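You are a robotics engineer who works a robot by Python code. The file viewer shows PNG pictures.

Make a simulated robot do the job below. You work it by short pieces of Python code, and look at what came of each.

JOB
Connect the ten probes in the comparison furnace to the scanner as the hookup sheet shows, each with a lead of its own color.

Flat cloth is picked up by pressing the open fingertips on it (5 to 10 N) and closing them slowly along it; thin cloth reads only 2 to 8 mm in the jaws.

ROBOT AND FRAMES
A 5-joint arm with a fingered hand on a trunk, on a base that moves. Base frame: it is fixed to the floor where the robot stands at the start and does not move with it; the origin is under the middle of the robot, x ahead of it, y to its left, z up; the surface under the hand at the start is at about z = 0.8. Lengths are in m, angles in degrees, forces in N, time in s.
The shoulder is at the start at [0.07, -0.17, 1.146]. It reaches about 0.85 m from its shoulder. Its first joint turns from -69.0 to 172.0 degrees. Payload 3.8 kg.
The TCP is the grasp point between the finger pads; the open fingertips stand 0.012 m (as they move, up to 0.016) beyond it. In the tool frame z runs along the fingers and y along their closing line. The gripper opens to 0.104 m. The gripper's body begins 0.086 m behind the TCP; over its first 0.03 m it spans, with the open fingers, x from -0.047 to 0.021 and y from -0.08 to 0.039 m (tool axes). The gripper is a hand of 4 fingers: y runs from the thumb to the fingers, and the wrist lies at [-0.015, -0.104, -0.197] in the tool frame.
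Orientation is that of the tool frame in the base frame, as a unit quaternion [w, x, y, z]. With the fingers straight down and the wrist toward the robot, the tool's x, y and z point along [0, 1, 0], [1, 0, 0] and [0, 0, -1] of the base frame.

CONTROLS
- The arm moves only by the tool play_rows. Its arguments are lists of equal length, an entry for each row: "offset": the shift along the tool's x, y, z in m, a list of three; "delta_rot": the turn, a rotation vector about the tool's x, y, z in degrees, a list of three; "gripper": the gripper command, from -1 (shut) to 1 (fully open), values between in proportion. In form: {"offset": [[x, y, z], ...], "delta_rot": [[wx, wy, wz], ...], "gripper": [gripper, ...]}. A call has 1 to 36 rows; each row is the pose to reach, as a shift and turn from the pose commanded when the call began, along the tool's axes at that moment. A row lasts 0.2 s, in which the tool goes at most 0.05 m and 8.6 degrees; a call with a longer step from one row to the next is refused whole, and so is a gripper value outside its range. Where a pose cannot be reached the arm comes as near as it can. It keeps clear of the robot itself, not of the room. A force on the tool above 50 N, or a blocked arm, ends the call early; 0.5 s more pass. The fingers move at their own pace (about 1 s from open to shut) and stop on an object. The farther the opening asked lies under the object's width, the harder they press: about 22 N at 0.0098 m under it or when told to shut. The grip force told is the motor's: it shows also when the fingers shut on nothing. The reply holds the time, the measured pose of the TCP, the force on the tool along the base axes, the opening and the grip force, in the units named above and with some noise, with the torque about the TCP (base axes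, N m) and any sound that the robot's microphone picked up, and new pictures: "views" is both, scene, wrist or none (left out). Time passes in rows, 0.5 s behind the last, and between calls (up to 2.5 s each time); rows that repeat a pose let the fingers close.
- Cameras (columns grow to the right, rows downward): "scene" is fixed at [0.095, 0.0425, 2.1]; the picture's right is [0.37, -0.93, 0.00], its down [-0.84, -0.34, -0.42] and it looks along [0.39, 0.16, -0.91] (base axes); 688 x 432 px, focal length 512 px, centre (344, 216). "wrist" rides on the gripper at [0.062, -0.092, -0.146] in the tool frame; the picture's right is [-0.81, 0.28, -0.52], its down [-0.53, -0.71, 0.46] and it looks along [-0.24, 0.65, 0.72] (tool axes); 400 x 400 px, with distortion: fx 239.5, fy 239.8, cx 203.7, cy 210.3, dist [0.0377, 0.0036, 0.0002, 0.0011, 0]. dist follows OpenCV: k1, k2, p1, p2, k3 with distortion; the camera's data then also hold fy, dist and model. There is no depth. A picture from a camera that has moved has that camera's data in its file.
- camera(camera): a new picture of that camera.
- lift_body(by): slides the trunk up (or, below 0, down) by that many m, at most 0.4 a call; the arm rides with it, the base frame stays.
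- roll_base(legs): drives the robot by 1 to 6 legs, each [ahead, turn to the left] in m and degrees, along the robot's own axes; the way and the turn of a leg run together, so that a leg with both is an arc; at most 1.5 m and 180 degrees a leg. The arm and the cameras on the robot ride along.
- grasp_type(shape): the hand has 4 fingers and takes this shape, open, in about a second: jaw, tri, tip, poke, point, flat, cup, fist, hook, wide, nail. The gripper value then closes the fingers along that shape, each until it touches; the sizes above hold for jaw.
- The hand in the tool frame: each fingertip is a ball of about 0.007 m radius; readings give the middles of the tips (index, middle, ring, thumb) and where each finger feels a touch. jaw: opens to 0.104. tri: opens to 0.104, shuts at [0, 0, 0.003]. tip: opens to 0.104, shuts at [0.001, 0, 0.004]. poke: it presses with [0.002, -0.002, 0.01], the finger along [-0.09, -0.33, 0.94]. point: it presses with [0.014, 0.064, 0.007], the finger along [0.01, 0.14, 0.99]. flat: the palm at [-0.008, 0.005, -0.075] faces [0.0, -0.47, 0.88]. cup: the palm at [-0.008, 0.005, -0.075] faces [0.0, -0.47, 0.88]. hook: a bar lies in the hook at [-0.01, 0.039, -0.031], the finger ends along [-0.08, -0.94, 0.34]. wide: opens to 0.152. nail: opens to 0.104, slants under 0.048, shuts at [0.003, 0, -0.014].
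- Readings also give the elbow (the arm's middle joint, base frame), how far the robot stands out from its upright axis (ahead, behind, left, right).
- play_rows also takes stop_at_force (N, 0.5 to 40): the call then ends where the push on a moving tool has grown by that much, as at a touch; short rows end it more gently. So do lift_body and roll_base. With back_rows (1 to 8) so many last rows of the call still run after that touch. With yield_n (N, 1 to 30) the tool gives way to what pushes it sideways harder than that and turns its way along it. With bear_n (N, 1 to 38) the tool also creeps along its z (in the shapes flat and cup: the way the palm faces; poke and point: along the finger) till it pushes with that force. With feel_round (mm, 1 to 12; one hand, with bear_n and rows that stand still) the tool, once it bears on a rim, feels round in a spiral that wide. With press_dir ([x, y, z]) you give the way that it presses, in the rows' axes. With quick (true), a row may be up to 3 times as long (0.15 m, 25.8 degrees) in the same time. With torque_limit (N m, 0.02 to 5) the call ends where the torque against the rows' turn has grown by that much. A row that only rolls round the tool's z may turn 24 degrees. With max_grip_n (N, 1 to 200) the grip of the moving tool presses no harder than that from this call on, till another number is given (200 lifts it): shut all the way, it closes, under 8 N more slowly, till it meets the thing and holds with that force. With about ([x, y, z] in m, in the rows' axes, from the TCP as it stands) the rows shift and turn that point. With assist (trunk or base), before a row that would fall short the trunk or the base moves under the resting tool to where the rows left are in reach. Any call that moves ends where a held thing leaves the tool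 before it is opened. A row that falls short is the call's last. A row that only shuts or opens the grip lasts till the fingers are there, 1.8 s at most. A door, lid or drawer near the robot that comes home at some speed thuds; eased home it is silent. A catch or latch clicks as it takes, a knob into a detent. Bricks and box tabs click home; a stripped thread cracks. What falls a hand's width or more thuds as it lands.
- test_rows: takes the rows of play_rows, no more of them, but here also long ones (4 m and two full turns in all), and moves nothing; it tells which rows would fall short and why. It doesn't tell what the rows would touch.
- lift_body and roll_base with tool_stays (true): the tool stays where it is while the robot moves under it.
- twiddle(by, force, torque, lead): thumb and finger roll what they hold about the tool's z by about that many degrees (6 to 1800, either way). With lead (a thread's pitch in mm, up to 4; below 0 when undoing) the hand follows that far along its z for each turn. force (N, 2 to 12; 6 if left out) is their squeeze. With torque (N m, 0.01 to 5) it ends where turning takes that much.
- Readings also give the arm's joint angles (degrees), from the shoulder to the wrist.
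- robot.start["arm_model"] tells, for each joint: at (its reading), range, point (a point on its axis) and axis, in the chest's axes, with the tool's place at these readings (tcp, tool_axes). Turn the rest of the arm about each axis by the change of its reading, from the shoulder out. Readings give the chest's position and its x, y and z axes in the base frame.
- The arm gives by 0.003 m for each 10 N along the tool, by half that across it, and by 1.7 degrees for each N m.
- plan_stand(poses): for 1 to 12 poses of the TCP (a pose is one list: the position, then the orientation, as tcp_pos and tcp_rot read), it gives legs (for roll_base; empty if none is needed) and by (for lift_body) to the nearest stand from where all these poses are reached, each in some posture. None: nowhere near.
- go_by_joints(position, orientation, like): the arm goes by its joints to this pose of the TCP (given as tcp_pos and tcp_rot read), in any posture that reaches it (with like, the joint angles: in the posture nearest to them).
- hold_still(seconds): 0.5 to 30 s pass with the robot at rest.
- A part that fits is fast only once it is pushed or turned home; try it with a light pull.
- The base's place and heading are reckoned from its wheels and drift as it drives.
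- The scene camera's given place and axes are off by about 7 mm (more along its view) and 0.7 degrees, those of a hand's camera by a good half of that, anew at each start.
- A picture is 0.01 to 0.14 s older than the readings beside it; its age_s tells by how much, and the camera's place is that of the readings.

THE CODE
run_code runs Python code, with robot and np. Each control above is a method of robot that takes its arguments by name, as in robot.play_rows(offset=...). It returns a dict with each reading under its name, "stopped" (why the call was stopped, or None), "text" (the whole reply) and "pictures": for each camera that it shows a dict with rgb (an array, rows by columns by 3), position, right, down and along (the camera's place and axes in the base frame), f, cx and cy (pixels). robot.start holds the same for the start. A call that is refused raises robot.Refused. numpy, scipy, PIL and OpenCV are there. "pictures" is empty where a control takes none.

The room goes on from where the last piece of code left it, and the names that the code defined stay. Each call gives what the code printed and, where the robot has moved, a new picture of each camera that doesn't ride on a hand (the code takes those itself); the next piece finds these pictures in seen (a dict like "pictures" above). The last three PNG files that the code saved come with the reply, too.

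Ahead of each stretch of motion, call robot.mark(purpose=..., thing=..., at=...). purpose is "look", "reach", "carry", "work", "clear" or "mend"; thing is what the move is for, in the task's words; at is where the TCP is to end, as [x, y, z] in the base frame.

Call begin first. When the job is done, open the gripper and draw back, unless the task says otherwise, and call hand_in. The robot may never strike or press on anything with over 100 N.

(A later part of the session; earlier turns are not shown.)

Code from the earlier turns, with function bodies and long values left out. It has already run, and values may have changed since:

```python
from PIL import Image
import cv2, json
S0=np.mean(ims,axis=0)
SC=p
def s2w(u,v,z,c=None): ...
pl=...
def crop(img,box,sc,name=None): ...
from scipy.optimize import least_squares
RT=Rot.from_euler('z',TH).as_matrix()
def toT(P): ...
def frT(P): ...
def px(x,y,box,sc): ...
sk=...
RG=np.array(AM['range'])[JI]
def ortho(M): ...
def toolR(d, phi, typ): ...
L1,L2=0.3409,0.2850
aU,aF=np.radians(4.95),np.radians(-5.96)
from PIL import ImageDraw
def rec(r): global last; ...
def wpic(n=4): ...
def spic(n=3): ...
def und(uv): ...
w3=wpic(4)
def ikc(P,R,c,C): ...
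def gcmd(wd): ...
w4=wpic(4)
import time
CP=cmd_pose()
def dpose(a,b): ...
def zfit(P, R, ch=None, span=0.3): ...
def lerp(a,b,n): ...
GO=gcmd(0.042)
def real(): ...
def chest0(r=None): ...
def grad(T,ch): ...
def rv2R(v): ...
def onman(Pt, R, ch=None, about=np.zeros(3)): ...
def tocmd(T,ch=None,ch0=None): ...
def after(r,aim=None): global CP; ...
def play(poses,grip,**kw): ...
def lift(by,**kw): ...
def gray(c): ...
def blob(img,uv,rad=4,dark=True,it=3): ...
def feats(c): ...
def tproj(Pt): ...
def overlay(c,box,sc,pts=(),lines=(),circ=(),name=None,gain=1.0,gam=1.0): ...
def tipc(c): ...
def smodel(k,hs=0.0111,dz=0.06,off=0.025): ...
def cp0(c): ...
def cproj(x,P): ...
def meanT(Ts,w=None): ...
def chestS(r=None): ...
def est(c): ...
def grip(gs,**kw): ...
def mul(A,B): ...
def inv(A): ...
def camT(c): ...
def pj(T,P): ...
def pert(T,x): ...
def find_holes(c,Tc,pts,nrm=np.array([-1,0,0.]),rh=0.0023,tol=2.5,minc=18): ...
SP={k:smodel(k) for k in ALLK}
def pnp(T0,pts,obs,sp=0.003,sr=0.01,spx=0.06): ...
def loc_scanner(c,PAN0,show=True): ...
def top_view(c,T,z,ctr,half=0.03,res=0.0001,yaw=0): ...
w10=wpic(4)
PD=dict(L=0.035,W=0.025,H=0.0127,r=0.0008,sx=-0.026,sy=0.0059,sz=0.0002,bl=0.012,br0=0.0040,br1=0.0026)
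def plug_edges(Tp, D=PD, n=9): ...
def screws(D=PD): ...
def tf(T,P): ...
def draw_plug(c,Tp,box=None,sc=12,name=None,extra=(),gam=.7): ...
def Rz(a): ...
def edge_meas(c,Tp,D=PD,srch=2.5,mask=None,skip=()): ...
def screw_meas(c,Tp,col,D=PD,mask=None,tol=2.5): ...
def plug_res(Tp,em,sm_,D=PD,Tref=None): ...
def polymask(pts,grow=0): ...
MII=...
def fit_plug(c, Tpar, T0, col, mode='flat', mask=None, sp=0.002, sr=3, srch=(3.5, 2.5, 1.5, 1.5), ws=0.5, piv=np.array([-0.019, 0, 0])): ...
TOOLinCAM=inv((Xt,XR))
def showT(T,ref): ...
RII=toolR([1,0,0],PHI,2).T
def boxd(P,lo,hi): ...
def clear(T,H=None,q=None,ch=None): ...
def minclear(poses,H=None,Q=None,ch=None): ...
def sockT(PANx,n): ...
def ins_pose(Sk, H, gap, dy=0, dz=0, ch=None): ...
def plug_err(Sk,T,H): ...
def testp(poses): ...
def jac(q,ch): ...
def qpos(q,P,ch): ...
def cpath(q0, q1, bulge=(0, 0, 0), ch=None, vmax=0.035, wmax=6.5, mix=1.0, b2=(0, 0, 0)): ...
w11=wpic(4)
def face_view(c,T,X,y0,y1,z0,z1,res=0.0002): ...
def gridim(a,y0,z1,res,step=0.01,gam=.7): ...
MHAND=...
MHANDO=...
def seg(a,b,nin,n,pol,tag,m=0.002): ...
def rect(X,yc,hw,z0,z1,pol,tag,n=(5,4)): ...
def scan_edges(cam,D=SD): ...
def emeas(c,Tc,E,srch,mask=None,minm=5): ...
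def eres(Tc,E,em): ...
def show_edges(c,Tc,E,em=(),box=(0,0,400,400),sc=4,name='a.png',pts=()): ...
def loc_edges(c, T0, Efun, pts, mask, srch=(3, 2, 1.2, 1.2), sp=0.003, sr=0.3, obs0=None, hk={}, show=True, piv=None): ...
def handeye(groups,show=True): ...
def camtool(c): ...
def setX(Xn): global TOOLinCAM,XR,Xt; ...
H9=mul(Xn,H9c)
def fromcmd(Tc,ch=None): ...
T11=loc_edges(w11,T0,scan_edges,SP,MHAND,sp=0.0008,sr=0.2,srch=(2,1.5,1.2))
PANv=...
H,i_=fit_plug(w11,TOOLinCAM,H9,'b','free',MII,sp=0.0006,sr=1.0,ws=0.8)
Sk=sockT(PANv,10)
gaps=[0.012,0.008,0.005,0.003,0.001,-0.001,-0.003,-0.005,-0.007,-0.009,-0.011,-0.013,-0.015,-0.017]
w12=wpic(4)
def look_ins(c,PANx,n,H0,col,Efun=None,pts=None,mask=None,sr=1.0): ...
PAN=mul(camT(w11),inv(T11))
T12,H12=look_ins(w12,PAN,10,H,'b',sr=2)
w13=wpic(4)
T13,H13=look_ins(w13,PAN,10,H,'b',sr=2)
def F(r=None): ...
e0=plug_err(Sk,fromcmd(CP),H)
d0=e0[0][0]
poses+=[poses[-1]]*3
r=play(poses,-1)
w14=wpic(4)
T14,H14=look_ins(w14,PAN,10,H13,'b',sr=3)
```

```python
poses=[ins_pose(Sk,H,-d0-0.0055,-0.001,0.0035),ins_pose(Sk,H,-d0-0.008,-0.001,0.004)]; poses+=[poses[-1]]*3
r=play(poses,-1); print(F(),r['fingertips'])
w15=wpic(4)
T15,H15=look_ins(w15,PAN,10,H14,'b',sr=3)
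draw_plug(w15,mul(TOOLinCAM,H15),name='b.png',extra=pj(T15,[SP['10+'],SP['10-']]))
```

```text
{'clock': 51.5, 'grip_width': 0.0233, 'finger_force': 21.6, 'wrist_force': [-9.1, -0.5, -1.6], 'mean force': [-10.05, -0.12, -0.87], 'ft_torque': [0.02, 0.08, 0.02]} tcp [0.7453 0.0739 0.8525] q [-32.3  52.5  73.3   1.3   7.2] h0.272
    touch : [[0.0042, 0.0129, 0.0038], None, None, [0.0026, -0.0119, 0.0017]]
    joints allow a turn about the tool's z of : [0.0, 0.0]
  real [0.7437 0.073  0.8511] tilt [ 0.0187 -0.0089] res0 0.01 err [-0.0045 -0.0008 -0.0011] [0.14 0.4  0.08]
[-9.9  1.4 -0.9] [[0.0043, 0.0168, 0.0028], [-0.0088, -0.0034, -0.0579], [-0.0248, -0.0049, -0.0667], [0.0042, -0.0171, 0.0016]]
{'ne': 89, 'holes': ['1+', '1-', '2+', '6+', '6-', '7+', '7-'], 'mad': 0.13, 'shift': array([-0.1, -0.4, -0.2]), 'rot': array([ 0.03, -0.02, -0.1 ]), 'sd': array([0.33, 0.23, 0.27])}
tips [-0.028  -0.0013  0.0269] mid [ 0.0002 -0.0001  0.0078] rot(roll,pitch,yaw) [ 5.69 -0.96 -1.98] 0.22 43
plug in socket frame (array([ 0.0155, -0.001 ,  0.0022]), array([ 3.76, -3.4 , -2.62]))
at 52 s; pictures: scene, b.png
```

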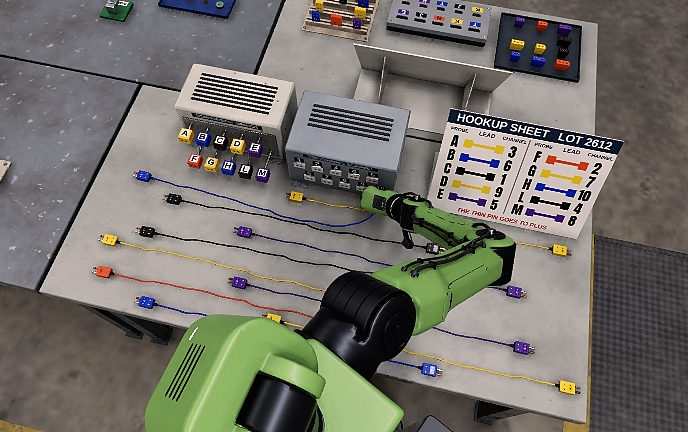

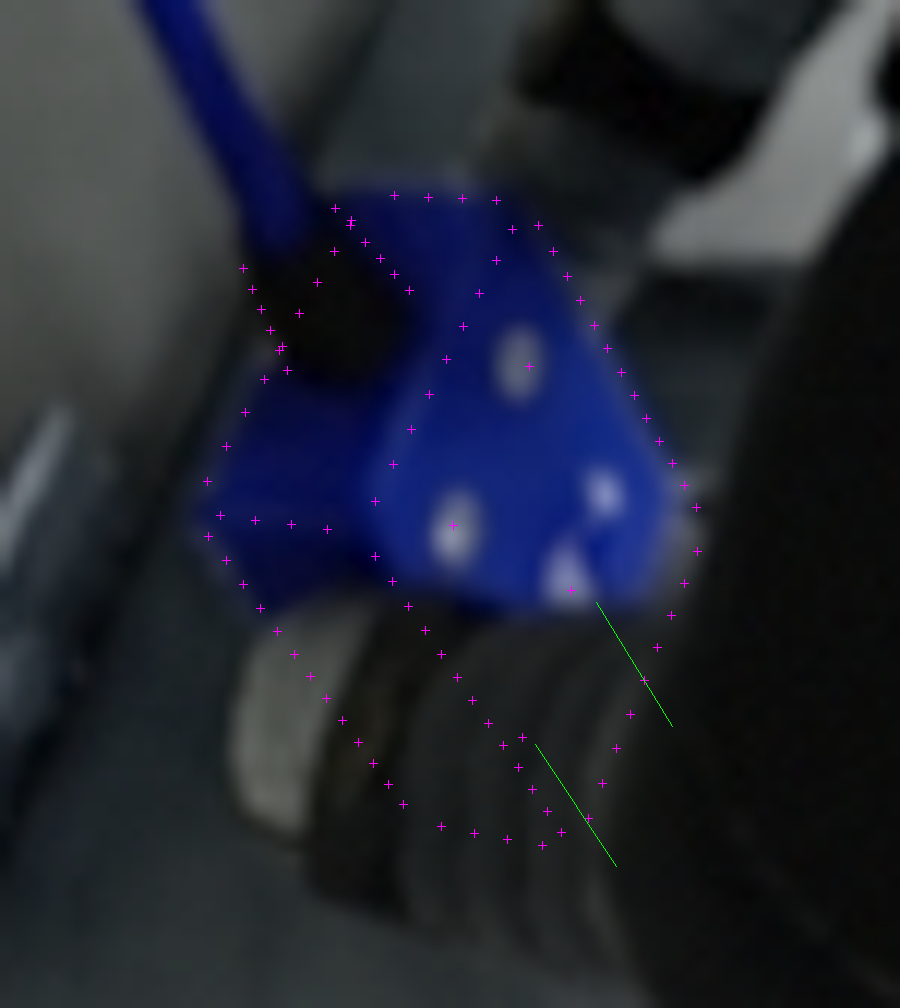

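```python
poses=[ins_pose(Sk,H,-d0-0.010,-0.0005,0.004),ins_pose(Sk,H,-d0-0.012,-0.0005,0.004)]; poses+=[poses[-1]]*3
r=play(poses,-1); print(F(),r['fingertips'])
w16=wpic(4)
MII=polymask([(180,300),(182,276),(185,271.5),(192.5,268.2),(199,271),(206,272.5),(217,270.5),(221,255.5),(226,240.5),(235,229),(260,200),(399,200),(399,399),(180,399)],2)|polymask([(212,262),(216,256),(224,256),(224,275),(212,275)])
T16,H16=look_ins(w16,PAN,10,H15,'b',sr=3)
draw_plug(w16,mul(TOOLinCAM,H16),name='b.png',extra=pj(T16,[SP['10+'],SP['10-']]))
# screws cut with the plane in which they lie on a seated plug
for c in (w12,w13,w14,w15,w16):
    Tc=c['Tpan']; out=[]
    for uv in ((202,249),(197,263.5),(210.5,260)):
        b=blob(np.asarray(c['rgb'])[...,1],uv,3.5,False); d_=Tc[1]@und(b)[0]; yy=-0.225+(0.006 if uv[0]==202 else -0.006 if uv[0]==197 else 0.0066); P=Tc[0]+d_*(yy-Tc[0][1])/d_[1]; out.append((P*1000).round(1))
    print(out,(mul(Tc,TOOLinCAM)[0]*1000).round(1))
```

```text
{'clock': 52.6, 'grip_width': 0.0239, 'finger_force': 21.9, 'wrist_force': [-13.8, -2.8, 0.2], 'mean force': [-13.16, -1.54, 0.15], 'ft_torque': [-0.02, 0.08, 0.03]} tcp [0.7484 0.0725 0.8513] q [-31.6  52.1  72.4   1.7   6.8] h0.272
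    touch : [[0.0035, 0.0135, 0.0037], None, None, [0.0031, -0.0122, 0.0024]]
    joints allow a turn about the tool's z of : [0.0, 0.0]
    heard : snap
  real [0.747  0.0719 0.851 ] tilt [ 0.0179 -0.0091] res0 0.00 err [-0.0051 -0.0025 -0.001 ] [0.13 0.37 0.03]
[-13.2   0.5   0.2] [[0.0043, 0.0168, 0.0028], [-0.0088, -0.0034, -0.0579], [-0.0248, -0.0049, -0.0667], [0.0042, -0.0171, 0.0016]]
{'ne': 95, 'holes': ['1+', '1-', '2+', '6+', '6-', '7+', '7-'], 'mad': 0.12, 'shift': array([-0.8,  0.9,  0.2]), 'rot': array([ 0.03,  0.04, -0.18]), 'sd': array([0.33, 0.22, 0.25])}
tips [-0.0275 -0.0001  0.027 ] mid [0.0005 0.     0.0077] rot(roll,pitch,yaw) [ 5.05 -0.51 -0.16] 0.19 35
plug in socket frame (array([0.0175, 0.0001, 0.0018]), array([ 3.3 , -3.29, -1.12]))
[array([ -30.7, -219. ,    2.1]), array([ -29.9, -231. ,    1.8]), array([ -16.3, -218.4,    3.9])] [ -30.6 -225.     3.6]
[array([ -30.9, -219. ,    2.4]), array([ -31.2, -231. ,    2.3]), array([ -16.3, -218.4,    4.3])] [ -28.5 -223.5    3.1]
[array([ -29.8, -219. ,    4.8]), array([ -29.3, -231. ,    4.4]), array([ -14.8, -218.4,    5.6])] [ -26.3 -223.4    5.1]
[array([ -25.8, -219. ,    5.7]), array([ -25.6, -231. ,    5.3]), array([ -10.9, -218.4,    6.1])] [ -23.  -224.     6.6]
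[array([ -24.1, -219. ,    5.4]), array([ -23.7, -231. ,    5.1]), array([  -9.1, -218.4,    6. ])] [ -20.8 -223.9    6.3]
at 53 s; pictures: scene, b.png
```

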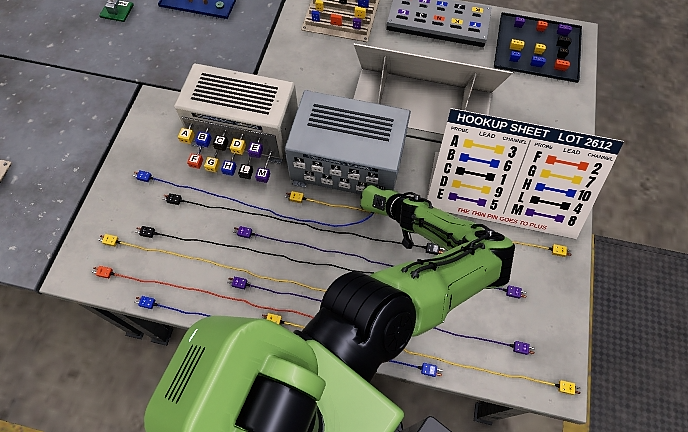

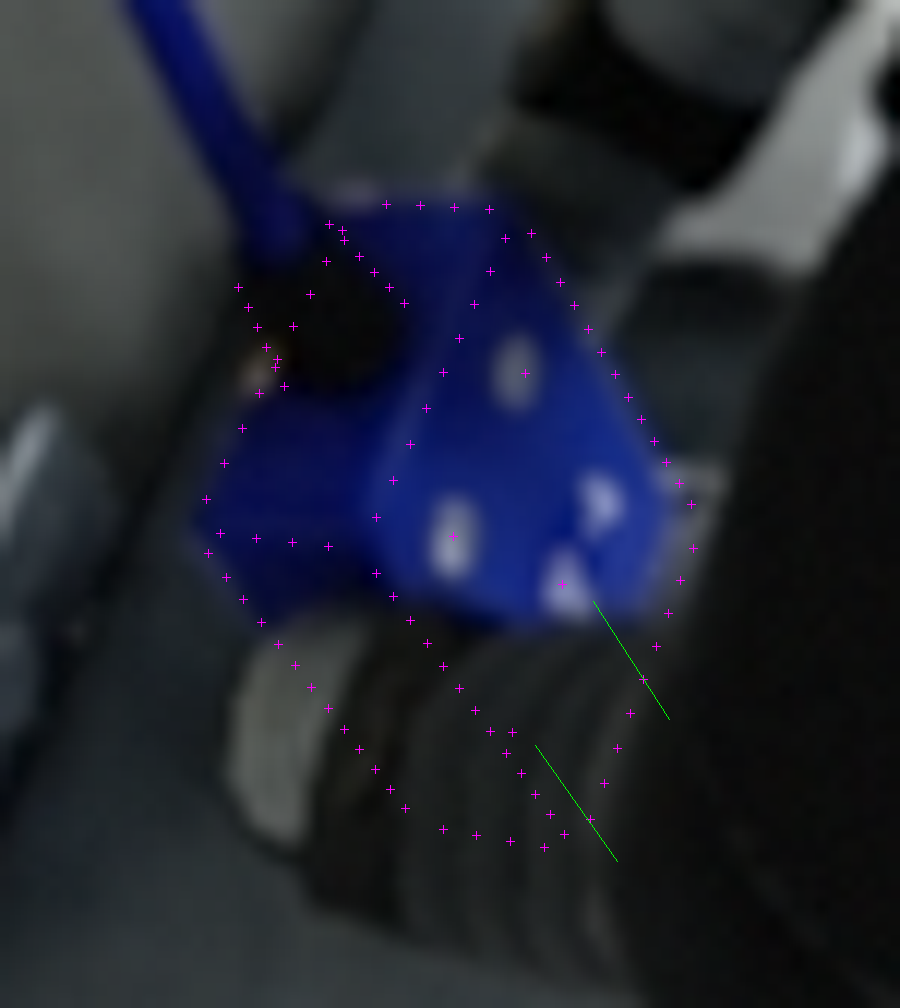

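```python
A0=fromcmd(CP); Tr=est(w16); print(A0[0]-Tr[0])
robot.mark(purpose='clear',thing='blue lead plug in channel 10',at=list(map(float,frT(Tr[0]+[-0.045,0,0.05]))))
U=A0[0]+[-0.0095,0,-0.001]
pts=[A0[0]+[-0.005,0,-0.0005],U,U,U,U+[-0.003,0,0.005],U+[-0.01,0,0.015],U+[-0.022,0,0.028],U+[-0.035,0,0.038],U+[-0.042,0,0.043]]
poses=[onman(P,Sk[1]@H[1].T,about=np.zeros(3)) for P in pts]
gs=[-1,-1,gcmd(0.03),gcmd(0.038)]+[gcmd(0.038)]*2+[GO]*3
print([dpose(T,A0)[1] for T in poses]); print(testp(poses)); print(minclear(poses))
```

```text
[0.0036 0.0016 0.0013]
[array([-0.39,  0.4 , -0.01]), array([-0.58,  0.76,  0.14]), array([-0.58,  0.76,  0.14]), array([-0.58,  0.76,  0.14]), array([-0.89,  1.42,  0.44]), array([-1.75,  2.88,  1.  ]), array([-3.54,  5.07,  1.56]), array([-5.73,  6.9 ,  1.67]), array([-7.08,  7.69,  1.52])]
every row is in reach
{'table': (0.04, 0, 0), 'scan': (0.0, 5, 0), 'furn': (0.268, 2, 0), 'probeU': (0.291, 2, 0), 'probeL': (0.264, 2, 0), 'sheet': (0.94, 11, 0)}
at 53 s; pictures: scene
```

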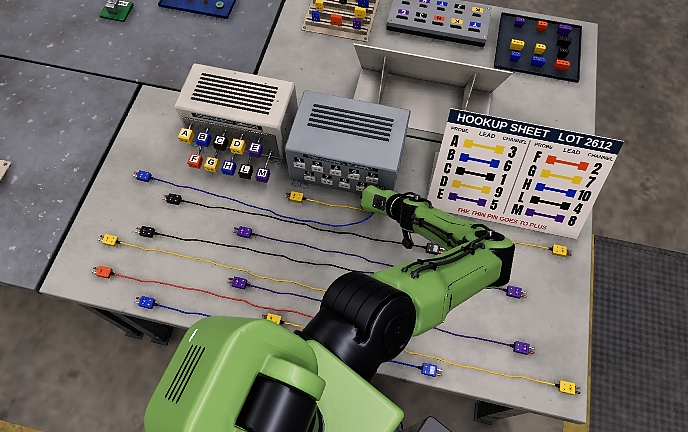

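```python
U=A0[0]+[-0.007,0,-0.001]
pts=[A0[0]+[-0.004,0,-0.0005],U,U,U,U+[-0.003,0,0.005],U+[-0.01,0,0.015],U+[-0.022,0,0.028],U+[-0.037,0,0.040],U+[-0.045,0,0.046]]
poses=[onman(P,Sk[1]@H[1].T) for P in pts]
r=play(poses,gs); print(F(),r['fingertips'])
w17=wpic(4); crop(w17['rgb'],(0,0,400,400),3,'a.png')
T0=mul(inv(PAN),camT(w17)); T17=loc_edges(w17,T0,scan_edges,SP,MHANDO,sp=0.0008,sr=0.2,srch=(2,1.5,1.2)); w17['Tpan']=T17
seat=lambda n:((SP[f'{n}+']+SP[f'{n}-'])/2,np.eye(3))
draw_plug(w17,mul(inv(T17),seat(10)),name='b.png')
```

```text
{'clock': 55.5, 'grip_width': 0.0421, 'finger_force': 0.0, 'wrist_force': [0.4, 0.2, -1.1], 'ft_torque': [-0.01, -0.02, -0.02]} tcp [0.7022 0.0727 0.8965] q [-48.4  68.7  93.9 -13.9  25.6] h0.272
    joints allow a turn about the tool's z of : [0.0, 0.0]
  real [0.6996 0.0739 0.8949] tilt [ 0.0201 -0.0092] res0 -0.01 err [ 0.0002 -0.0001 -0.0027] [-0.22 -0.04  0.06]
[ 0.4  0.1 -1.1] [[0.0007, 0.0285, 0.0044], [-0.0087, -0.0034, -0.0492], [-0.0254, -0.0064, -0.0577], [-0.0003, -0.0277, 0.0027]]
{'ne': 20, 'holes': ['9-'], 'mad': 0.07, 'shift': array([-0.2, -0.2,  0.5]), 'rot': array([-0.11, -0.  , -0.02]), 'sd': array([0.37, 0.16, 0.21])}
at 55 s; pictures: scene, a.png, b.png
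```

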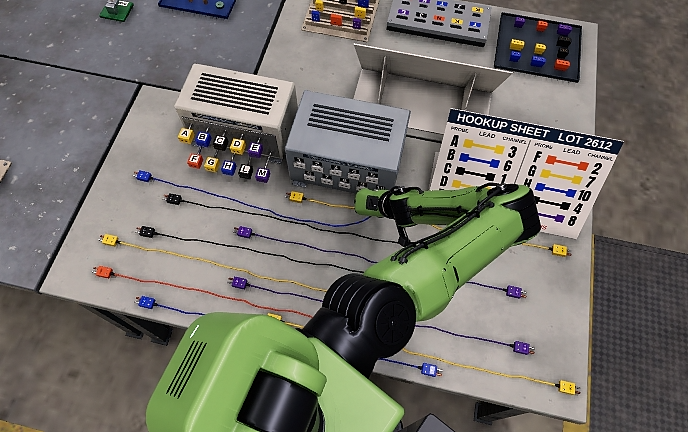

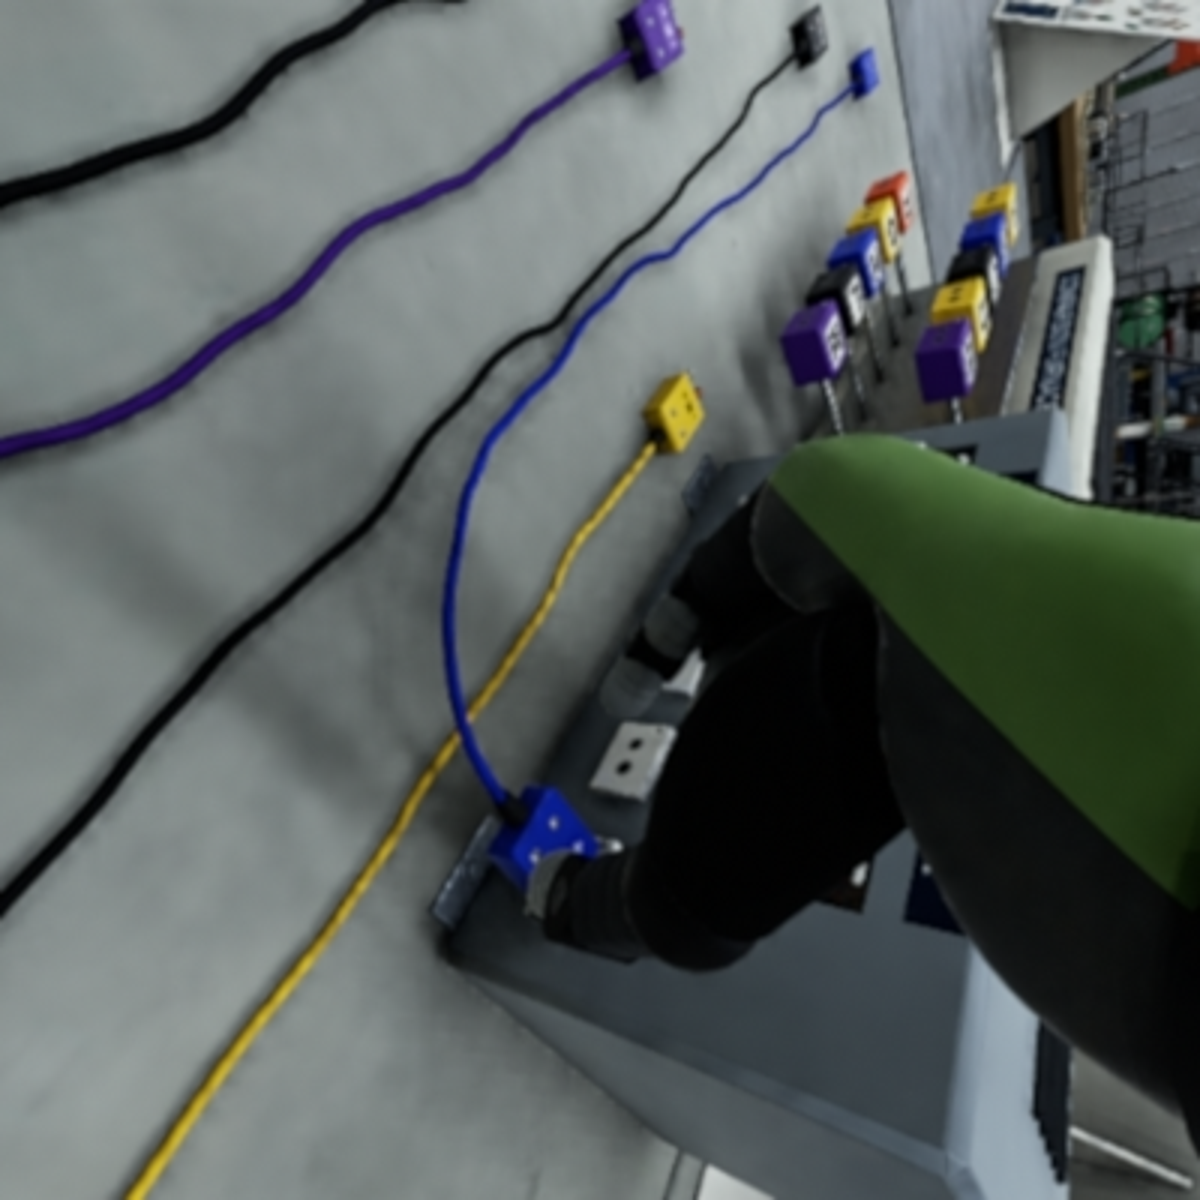

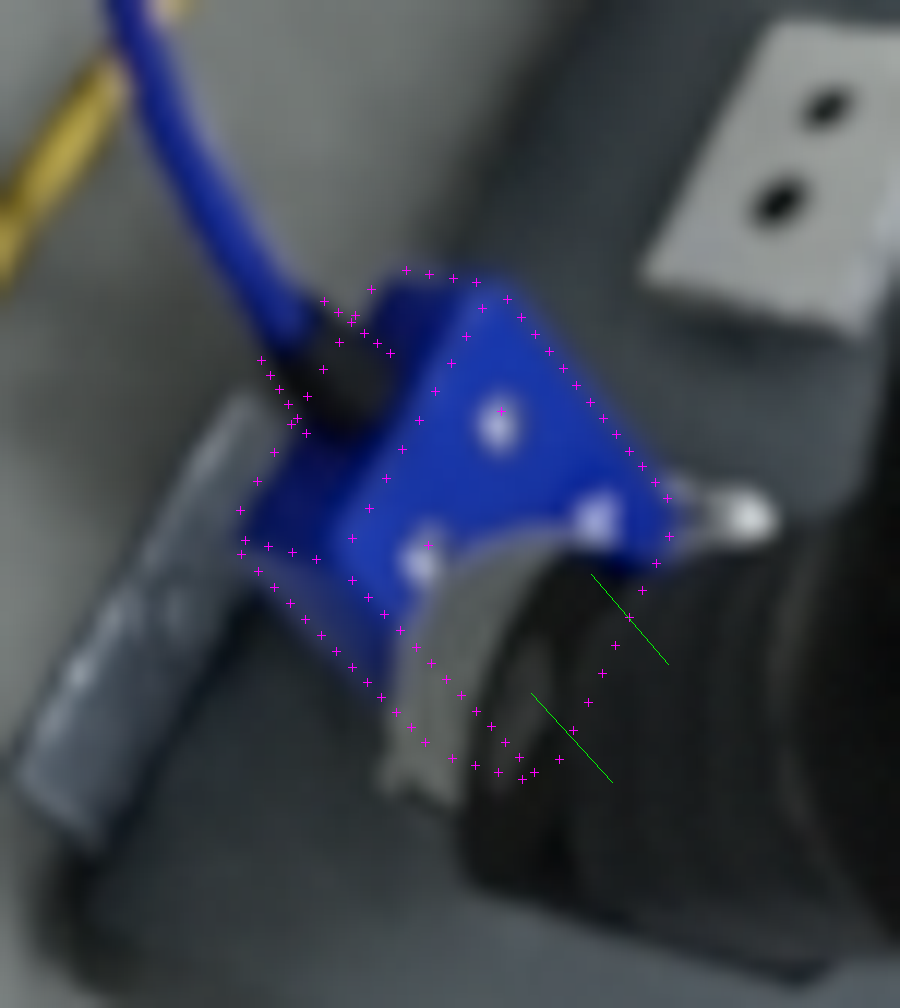

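```python
P0W=np.array([0.7643,0.2975,0.845]); PANW=(P0W,np.eye(3)); ZT=0.800; ZP=ZT+0.0064
def lik(img,col):
    r_,g_,b_=[img[...,i].astype(np.float32) for i in range(3)]; m=np.maximum(np.maximum(r_,g_),b_)+12
    v={'b':(b_-np.maximum(r_*1.6,g_))/m/.3,'y':(np.minimum(r_,g_*1.1)-b_)/m/.4-np.clip((r_-g_)/m-.3,0,1)*6-np.clip((g_-r_)/m-.05,0,1)*8,'r':(r_-np.maximum(g_,b_))/m/.35,'p':(np.minimum(r_*1.6,b_)-g_)/m/.3-np.clip((b_-2.6*r_)/m,0,1)*4,
       'k':(70-np.maximum(np.maximum(r_,g_),b_))/30-np.clip((m-12-np.minimum(np.minimum(r_,g_),b_)-18)/12,0,3)}[col]
    return np.clip(v,0,1).astype(np.float32)
def sproj(Tc,P):
    Q=(np.asarray(P)-Tc[0])@Tc[1]; return np.stack([344+512.5*Q[...,0]/Q[...,2],216+512.5*Q[...,1]/Q[...,2]],-1)
def search_plug(img,Tc,ctr,yaw,col,pr=pj,rng=0.025,yaws=np.arange(-15,15.1,2.5),mask=None,res=0.0005,z=ZP):
    # ctr: guess of the body's middle; returns the plug pose (origin at its front face)
    half=rng+0.05; n=int(2*half/res); g_=(np.arange(n)-n/2+.5)*res; X,Y=np.meshgrid(ctr[0]+g_,ctr[1]+g_,indexing='ij'); zt=z+PD['H']/2
    uv=pr(Tc,np.stack([X,Y,0*X+zt],-1)).astype(np.float32); Lk=lik(np.asarray(img),col)-.5
    if mask is not None: Lk=Lk*~mask
    Lk=cv2.remap(Lk.astype(np.float32),uv[...,0],uv[...,1],cv2.INTER_LINEAR,borderValue=0)
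    sh=(Tc[0][:2]-np.asarray(ctr)[:2])*PD['H']/(Tc[0][2]-zt+PD['H']); m=int(0.1/res); best=(-1e9,)
    for a in yaws:
        R=Rz(yaw+a)[:2,:2]; rc=np.array([[1,1],[1,-1],[-1,-1],[-1,1]])*[PD['L']/2,PD['W']/2]@R.T
        hull=cv2.convexHull((np.r_[rc,rc+sh*.9][:,::-1]/res+m/2-.5).astype(np.float32)); tm=np.zeros((m,m),np.uint8); cv2.fillConvexPoly(tm,np.round(hull*16).astype(np.int32),1,shift=4)
        ring=cv2.dilate(tm,cv2.getStructuringElement(cv2.MORPH_ELLIPSE,(17,17)))-tm; tp=(tm-1.0*ring).astype(np.float32)
        sc=cv2.matchTemplate(Lk,tp,cv2.TM_CCORR)/(.5*np.abs(tp).sum()); i,j=np.unravel_index(sc.argmax(),sc.shape)
        if sc[i,j]>best[0]: best=(sc[i,j],ctr[0]+(i+m/2-n/2)*res,ctr[1]+(j+m/2-n/2)*res,yaw+a)
    R=Rz(best[3]); return (np.array([best[1],best[2],z])+R@[PD['L']/2,0,0],R),best[0]
def mid(T): return tf(T,[-PD['L']/2,0,0])
def yawof(T): return np.degrees(np.arctan2(T[1][1,0],T[1][0,0]))
SCT0=(toT(SC['position']),RT.T@ortho(np.stack([SC['right'],SC['down'],SC['along']],1)))
PL0={}
for k,v in pl.items():
    for e,(u,w_),yw in zip('LR',v,(90,-90)):
        T,sc=search_plug(S0,SCT0,toT(s2w(u/3,w_/3,0.81)),yw,k[0],sproj,0.01); PL0[k+e]=T
# world <- odometry at this stand
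PAN=mul(camT(w10),inv(w10['Tpan'])); 
def flat(T): return T[0],Rz(yawof(T))
WO=mul(PANW,inv(flat(PAN))); print(WO[0],yawof(WO))
def camW(c): return mul(PANW,c['Tpan']) if 'Tpan' in c else mul(WO,camT(c))
MEAS={}
for c,names,mk in ((w3,['b2L','rL','y2L','k2L','k1L','b1L','p2L'],None),(w4,['b1R','k1R'],MHANDO),(w10,['y1R'],MHANDO),(w17,['y1L','p1L'],MHANDO)):
    for nm in names:
        Tc=camW(c); T,sc=search_plug(c['rgb'],Tc,mid(PL0[nm])+[.011,-.007,0],yawof(PL0[nm]),nm[0],mask=mk); T2,i_=fit_plug(c,inv(Tc),T,nm[0],mask=mk,srch=(2.5,1.5,1.5)); MEAS[nm]=T2
        print(nm,round(sc,2),mid(T2)[:2],round(yawof(T2),1),(mid(T2)-mid(T))[:2],'scene',(mid(T2)-mid(PL0[nm]))[:2],round(yawof(PL0[nm]),1),i_['rms'],i_['n'])
```

```text
[-0.0041  0.0113  0.0006] -0.8145596128635528
b2L 0.86 [0.3414 0.5991] 89.9 [-0.0002  0.0004] scene [ 0.0148 -0.0031] 87.5 0.13 75
rL 0.67 [0.3926 0.7378] 92.6 [-0.0002 -0.0031] scene [ 0.0143 -0.0061] 90.0 0.45 75
y2L 0.69 [0.4821 0.7637] 86.9 [0.0011 0.0004] scene [ 0.0151 -0.0046] 95.0 0.4 74
k2L 0.43 [0.5271 0.6751] 91.4 [0.0006 0.0019] scene [ 0.0156 -0.0016] 90.0 0.38 73
k1L 0.57 [0.6394 0.6394] 90.3 [0.0016 0.0014] scene [ 0.0166 -0.0016] 90.0 0.3 71
b1L 0.72 [0.6907 0.8005] 89.1 [0.0001 0.0008] scene [0.0171 0.0003] 87.5 0.29 67
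p2L 0.77 [0.4452 0.3833] 89.8 [-0.      0.0002] scene [ 0.0145 -0.0038] 90.0 0.19 59
b1R 0.84 [0.6843 0.0586] -89.3 [-0.0002  0.0003] scene [ 0.0118 -0.0072] -90.0 0.17 76
k1R 0.71 [ 0.651  -0.1003] -88.0 [ 0.0001 -0.0019] scene [ 0.0121 -0.0074] -87.5 0.25 69
y1R 0.72 [ 0.7254 -0.4322] -84.9 [-0.0005  0.0038] scene [ 0.0135 -0.0042] -90.0 0.58 73
y1L 0.78 [0.7176 0.3001] 89.4 [-0.0012 -0.0021] scene [ 0.0093 -0.0076] 90.0 0.31 73
p1L 0.56 [0.5806 0.4107] 89.8 [-0.0008  0.0007] scene [ 0.0077 -0.0078] 92.5 0.45 36
at 55 s; pictures: none, as the robot has not moved
```

```python
PW=[mid(MEAS[k])+[0,0,.005] for k in MEAS]; UV=[sproj(SCT0,mid(PL0[k])+[0,0,.005]) for k in MEAS]; WG=[.5 if k in('b2L','rL','y2L','k2L','k1L','b1L','p2L','y1R','p1L') else 1 for k in MEAS]
for k,v in sk.items(): PW.append(P0W+seat(k)[0]); UV.append(px(*v,(280,140),12)); WG.append(1)
PW=np.array(PW);UV=np.array(UV);WG=np.array(WG)
S=least_squares(lambda y:np.r_[((sproj(pert(SCT0,y),PW)-UV)*WG[:,None]/.4).ravel(),y[:3]/.01,y[3:]/.014],np.zeros(6),x_scale=1e-3); SCT=pert(SCT0,S.x)
print(S.x[:3],np.degrees(S.x[3:])); print((sproj(SCT,PW)-UV).round(1).T)
def sw(u,v,z):
    d=SCT[1]@np.array([(u-344)/512.5,(v-216)/512.5,1]); return SCT[0]+d*(z-SCT[0][2])/d[2]
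PL={}
for k,v in pl.items():
    for e,(u,w_),yw in zip('LR',v,(90,-90)):
        PL[k+e]=search_plug(S0,SCT,sw(u/3,w_/3,0.81),yw,k[0],sproj,0.01)[0]
print({k:mid(T)[:2].round(3).tolist() for k,T in PL.items()})
bx=(170,110)
for nm,(x_,y_) in {'A':(178,283),'B':(385,320),'C':(597,365),'D':(805,402),'E':(1018,448),'F':(292,582),'G':(492,625),'H':(697,668),'L':(900,708),'M':(1108,755)}.items():
    print(nm,sw(*px(x_,y_,bx,12),0.917 if nm<'F' else 0.857))
S1=spic(3)
big=Image.new('RGB',(1800,1000)); big.paste(crop(255*(S0/255)**.5,(90,290,190,350),9),(0,0)); big.paste(crop(255*(S1/255)**.5,(450,372,550,432),9),(900,0)); big.paste(crop(255*(S0/255)**.5,(260,385,360,432),9),(0,560)); big.save('a.png')
big=Image.new('RGB',(1800,1200)); big.paste(overlay(w17,(250,40,380,160),7,gam=.7),(0,0)); big.paste(overlay(w12,(240,20,370,140),7,gam=.7),(900,0)); big.save('b.png')
```

```text
[ 0.0071 -0.0065 -0.0016] [ 0.1005 -0.1551 -0.1555]
[[-0.3  0.7  0.3 -0.7 -0.7 -1.2 -0.2  0.6  0.8 -0.5  0.4  0.4 -0.3 -0.2 -0.1 -0.3 -0.2 -0.2 -0.1  0.  -0.1  0.3]
 [-1.1 -0.5 -0.8 -1.2 -1.5 -1.5 -1.2 -0.3 -0.5 -1.6  0.8  1.5  0.4  0.3  0.3  0.2 -0.1  0.2  0.6  0.2 -0.3  0.1]]
{'b1L': [0.687, 0.795], 'b1R': [0.683, 0.06], 'y1L': [0.72, 0.302], 'y1R': [0.721, -0.434], 'k1L': [0.635, 0.636], 'k1R': [0.649, -0.099], 'p1L': [0.585, 0.413], 'p1R': [0.579, -0.326], 'k2L': [0.524, 0.672], 'k2R': [0.552, -0.063], 'y2L': [0.48, 0.763], 'y2R': [0.475, 0.024], 'p2L': [0.442, 0.382], 'p2R': [0.437, -0.357], 'rL': [0.391, 0.739], 'rR': [0.404, 0.003], 'y3L': [0.368, 0.268], 'y3R': [0.368, -0.469], 'b2L': [0.339, 0.597], 'b2R': [0.334, -0.138]}
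A [0.7876 0.6272 0.917 ]
B [0.7886 0.5776 0.917 ]
C [0.7878 0.5264 0.917 ]
D [0.7888 0.4773 0.917 ]
E [0.7877 0.4266 0.917 ]
F [0.749  0.6026 0.857 ]
G [0.7483 0.5529 0.857 ]
H [0.7479 0.5024 0.857 ]
L [0.7481 0.453  0.857 ]
M [0.7468 0.4023 0.857 ]
at 55 s; pictures: a.png, b.png
```

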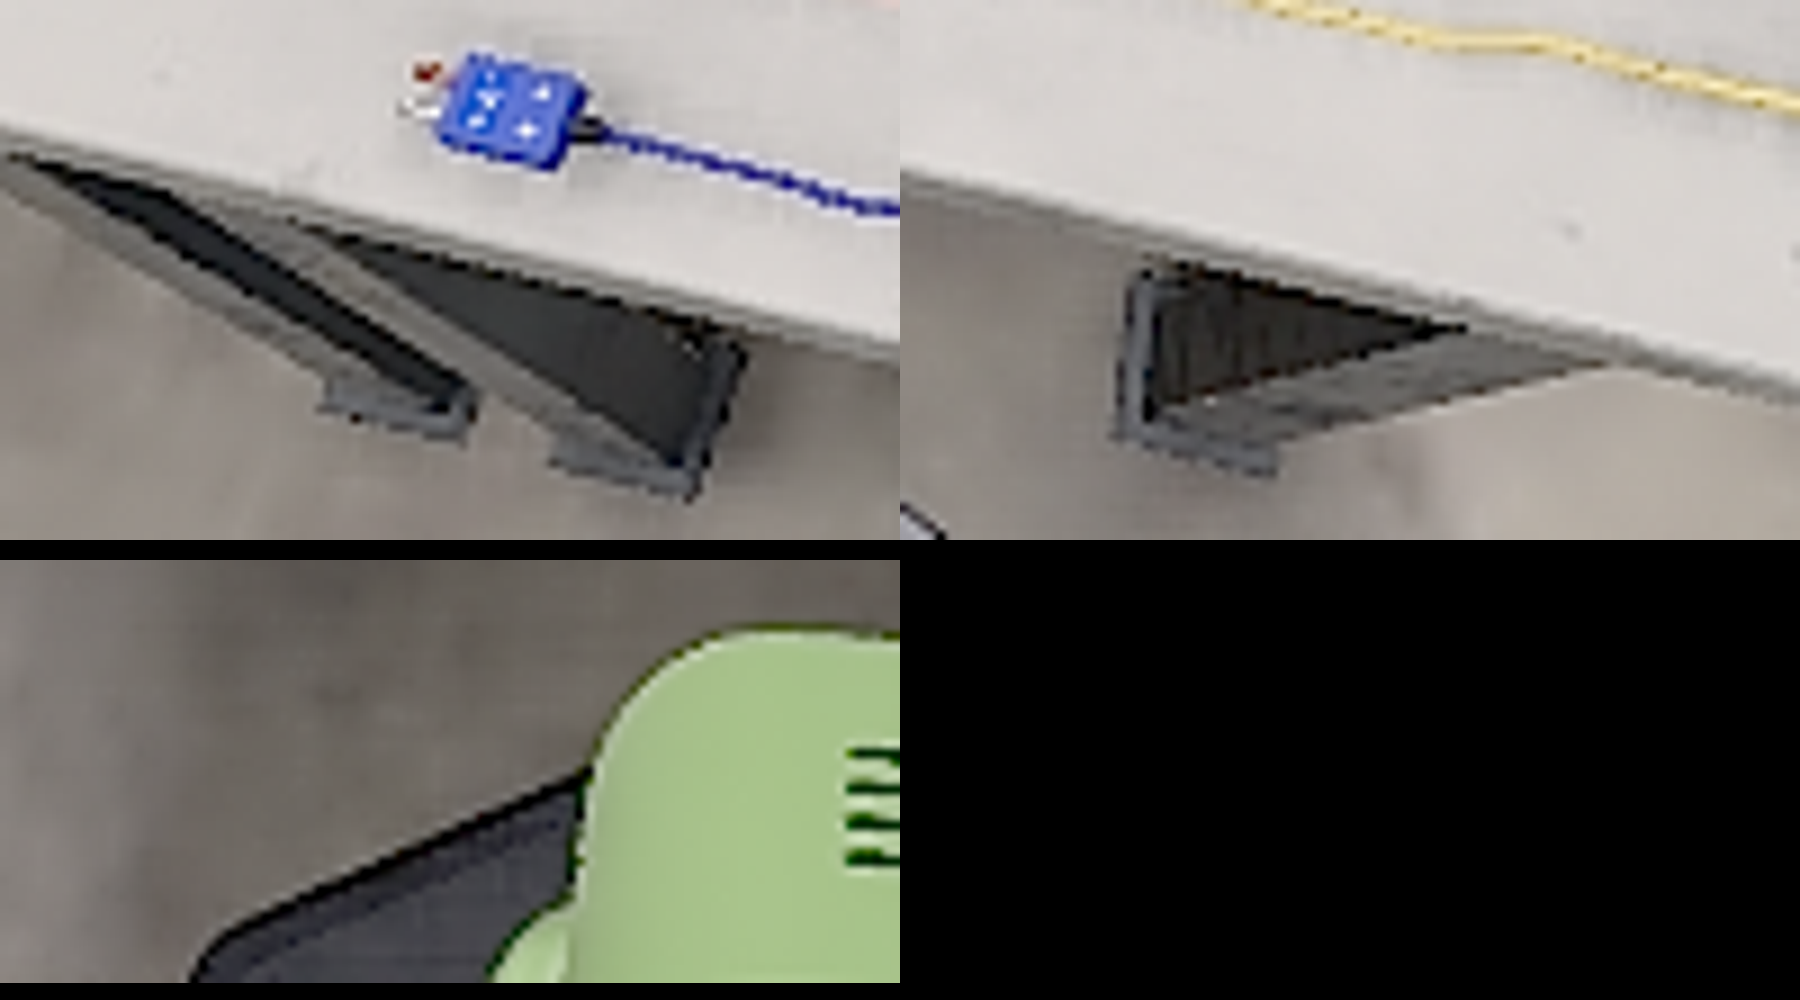

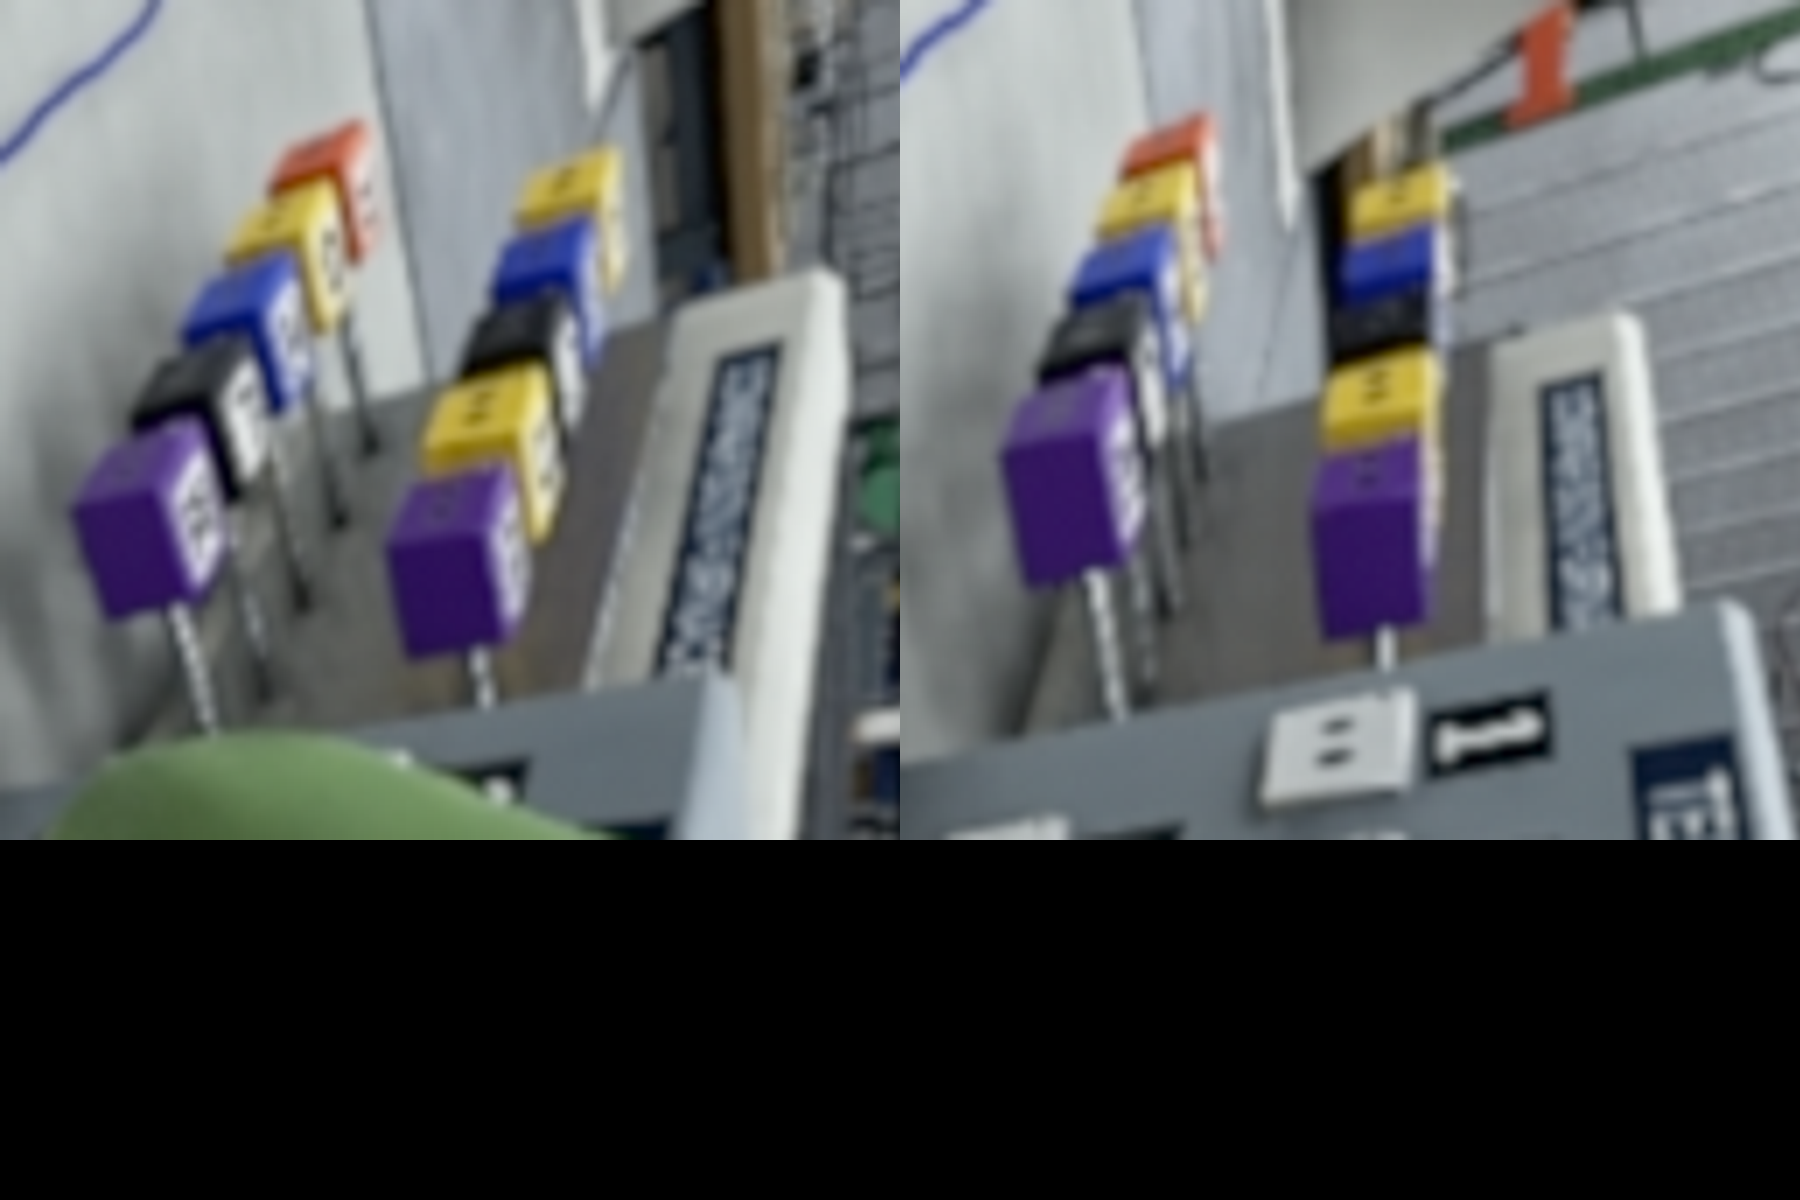

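```python
for uv in ((151.3,341.3),(167.3,345.3),(125.6,335),(141.8,338.9),(474,420.3),(492,424.8)): print(sw(*uv,0))
for z in (0.05,0.15,0.25): print([frT(sw(*uv,z))[:2] for uv in ((325.6,407.8),(285.5,425.8),(281,432))])
print(sw(119/3,877/3,.8),sw(1760/3,1268/3,.8))
PRB={k:np.array([0.773 if i<5 else 0.733,0.6275-.05*(i%5)-(0 if i<5 else .025),0.905 if i<5 else 0.845]) for i,k in enumerate('ABCDEFGHLM')}
def sockW(n): return (P0W+seat(n)[0] if isinstance(n,int) else PRB[n],np.eye(3))
def Hnom(phi,typ):
    R=toolR([1,0,0],phi,typ).T; f=np.radians(phi)
    # the plug's middle lies 5.6 mm under and 5.5 mm ahead of the TCP
    return R@np.array([0.0055+0.019,0,-0.0056]),R
print(*showT(Hnom(35,2),RII))
BX=np.arange(-0.34,0.101,0.02); PS=np.arange(-20,121,2.5); HG=np.arange(-0.04,0.3351,0.0125)
def standgrid(T,tilt=(0.02,-0.009),BYr=None):
    P,R=T; BY=np.round(P[1]/.025)*.025+np.arange(-0.75,0.751,0.025) if BYr is None else BYr
    Hs=np.full((len(BX),len(BY),len(PS)),np.nan); Qs=np.full(Hs.shape+(5,),np.nan); Sl=Hs.copy(); Dx=Hs.copy()
    Ct=rv2R([-tilt[1],tilt[0],0]); b=np.stack(np.broadcast_arrays(BX[:,None],BY[None,:],0),-1)
    for k,ps in enumerate(PS):
        C=Ct@Rz(ps); c=b[:,:,None,:]+(1.1495+HG)[:,None]*C[:,2]
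        q,res=ikc(P,R,c,C)
        ok=(q>RG[:,0]+2).all(-1)&(q<RG[:,1]-2).all(-1)&(q[...,2]>28)&(q[...,1]<78)
        q1,q2=np.radians(q[...,0]),np.radians(q[...,1]); ez=c[...,2]+L1*(np.sin(aU)*np.sin(q1)-np.cos(aU)*np.cos(q1)*np.cos(q2)); ok&=ez>0.93
        cr=(res[...,:-1]*res[...,1:]<=0)&ok[...,:-1]&ok[...,1:]; has=cr.any(-1); j=cr.shape[-1]-1-cr[...,::-1].argmax(-1)
        I,J=np.nonzero(has); jj=j[I,J]; r0,r1=res[I,J,jj],res[I,J,jj+1]; u=r0/(r0-r1)
        Hs[I,J,k]=HG[jj]+u*.0125; Qs[I,J,k]=q[I,J,jj]*(1-u[:,None])+q[I,J,jj+1]*u[:,None]; Sl[I,J,k]=(r1-r0)/.0125*.01
        cc=b[I,J]+(1.1495+Hs[I,J,k])[:,None]*C[:,2]; Dx[I,J,k]=(ikc(P+[.001,0,0],R,cc,C)[1]-ikc(P-[.001,0,0],R,cc,C)[1])*5
    return dict(BY=BY,H=Hs,Q=Qs,Sl=Sl,Dx=Dx)
LEGS=[((0.352,0.81),(0.352,0.99)),((0.335,-0.43),(0.335,-0.52))]
def legd(x,y): return np.min([np.hypot(x-a[0],y-np.clip(y,min(a[1],b[1]),max(a[1],b[1]))) for a,b in LEGS],axis=0)
def showgrid(G,ix,title,key='H'):
    M=G[key][ix].T; lo,hi=(-.05,.34) if key=='H' else (-3,3)
    g_=np.clip((np.nan_to_num(M)-lo)/(hi-lo)*255,0,255).astype(np.uint8); c=cv2.applyColorMap(g_,cv2.COLORMAP_JET)[...,::-1].copy(); c[np.isnan(M)]=255
    c[:,legd(BX[ix],G['BY'])<.345]//=2
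    im=Image.fromarray(c[::-1]).resize((M.shape[1]*6,M.shape[0]*4),Image.NEAREST); d=ImageDraw.Draw(im)
    for y in np.arange(-1,1.6,.2):
        X=(y-G['BY'][0]+.0125)/.025*6; d.line([X,0,X,im.height],fill=(150,150,150)); d.text((X+2,im.height-12),f'{y:.1f}',fill=0)
    for a in range(0,121,30):
        Y=(121.25-a)/2.5*4; d.line([0,Y,im.width,Y],fill=(150,150,150)); d.text((2,Y),str(a),fill=0)
    d.text((100,4),title+f' bx{BX[ix]:.2f}',fill=(200,0,0)); d.rectangle([0,0,im.width-1,im.height-1],outline=0); return im
t0=time.time()
big=Image.new('RGB',(5*366,5*228))
for row,(nm,T) in enumerate((('y1L',PL['y1L']),('p1L',PL['p1L']),('rL',PL['rL']),('G',sockW('G')),('B',sockW('B')))):
    G=standgrid(mul(T,inv(Hnom(33,1))))
    for col,ix in enumerate((21,19,17,15,11)): big.paste(showgrid(G,ix,nm),(col*366,row*228))
big.save('a.png'); print(time.time()-t0)
```

```text
[0.3347 0.8765 0.    ]
[0.334  0.8074 0.    ]
[0.3353 0.9883 0.    ]
[0.3352 0.9178 0.    ]
[ 0.3282 -0.4342  0.    ]
[ 0.3275 -0.5027  0.    ]
[array([0.2203, 0.1608]), array([0.1075, 0.2747]), array([0.0821, 0.2813])]
[array([0.2146, 0.1548]), array([0.1073, 0.2631]), array([0.0831, 0.2694])]
[array([0.2089, 0.1488]), array([0.1071, 0.2515]), array([0.0841, 0.2575])]
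[0.3022 0.8826 0.8   ] [ 0.2978 -0.5196  0.8   ]
tips [-0.0291  0.      0.0272] mid [-0.0013  0.      0.0077] rot(roll,pitch,yaw) [0. 0. 0.]
9.680319786071777
at 55 s; pictures: a.png
```

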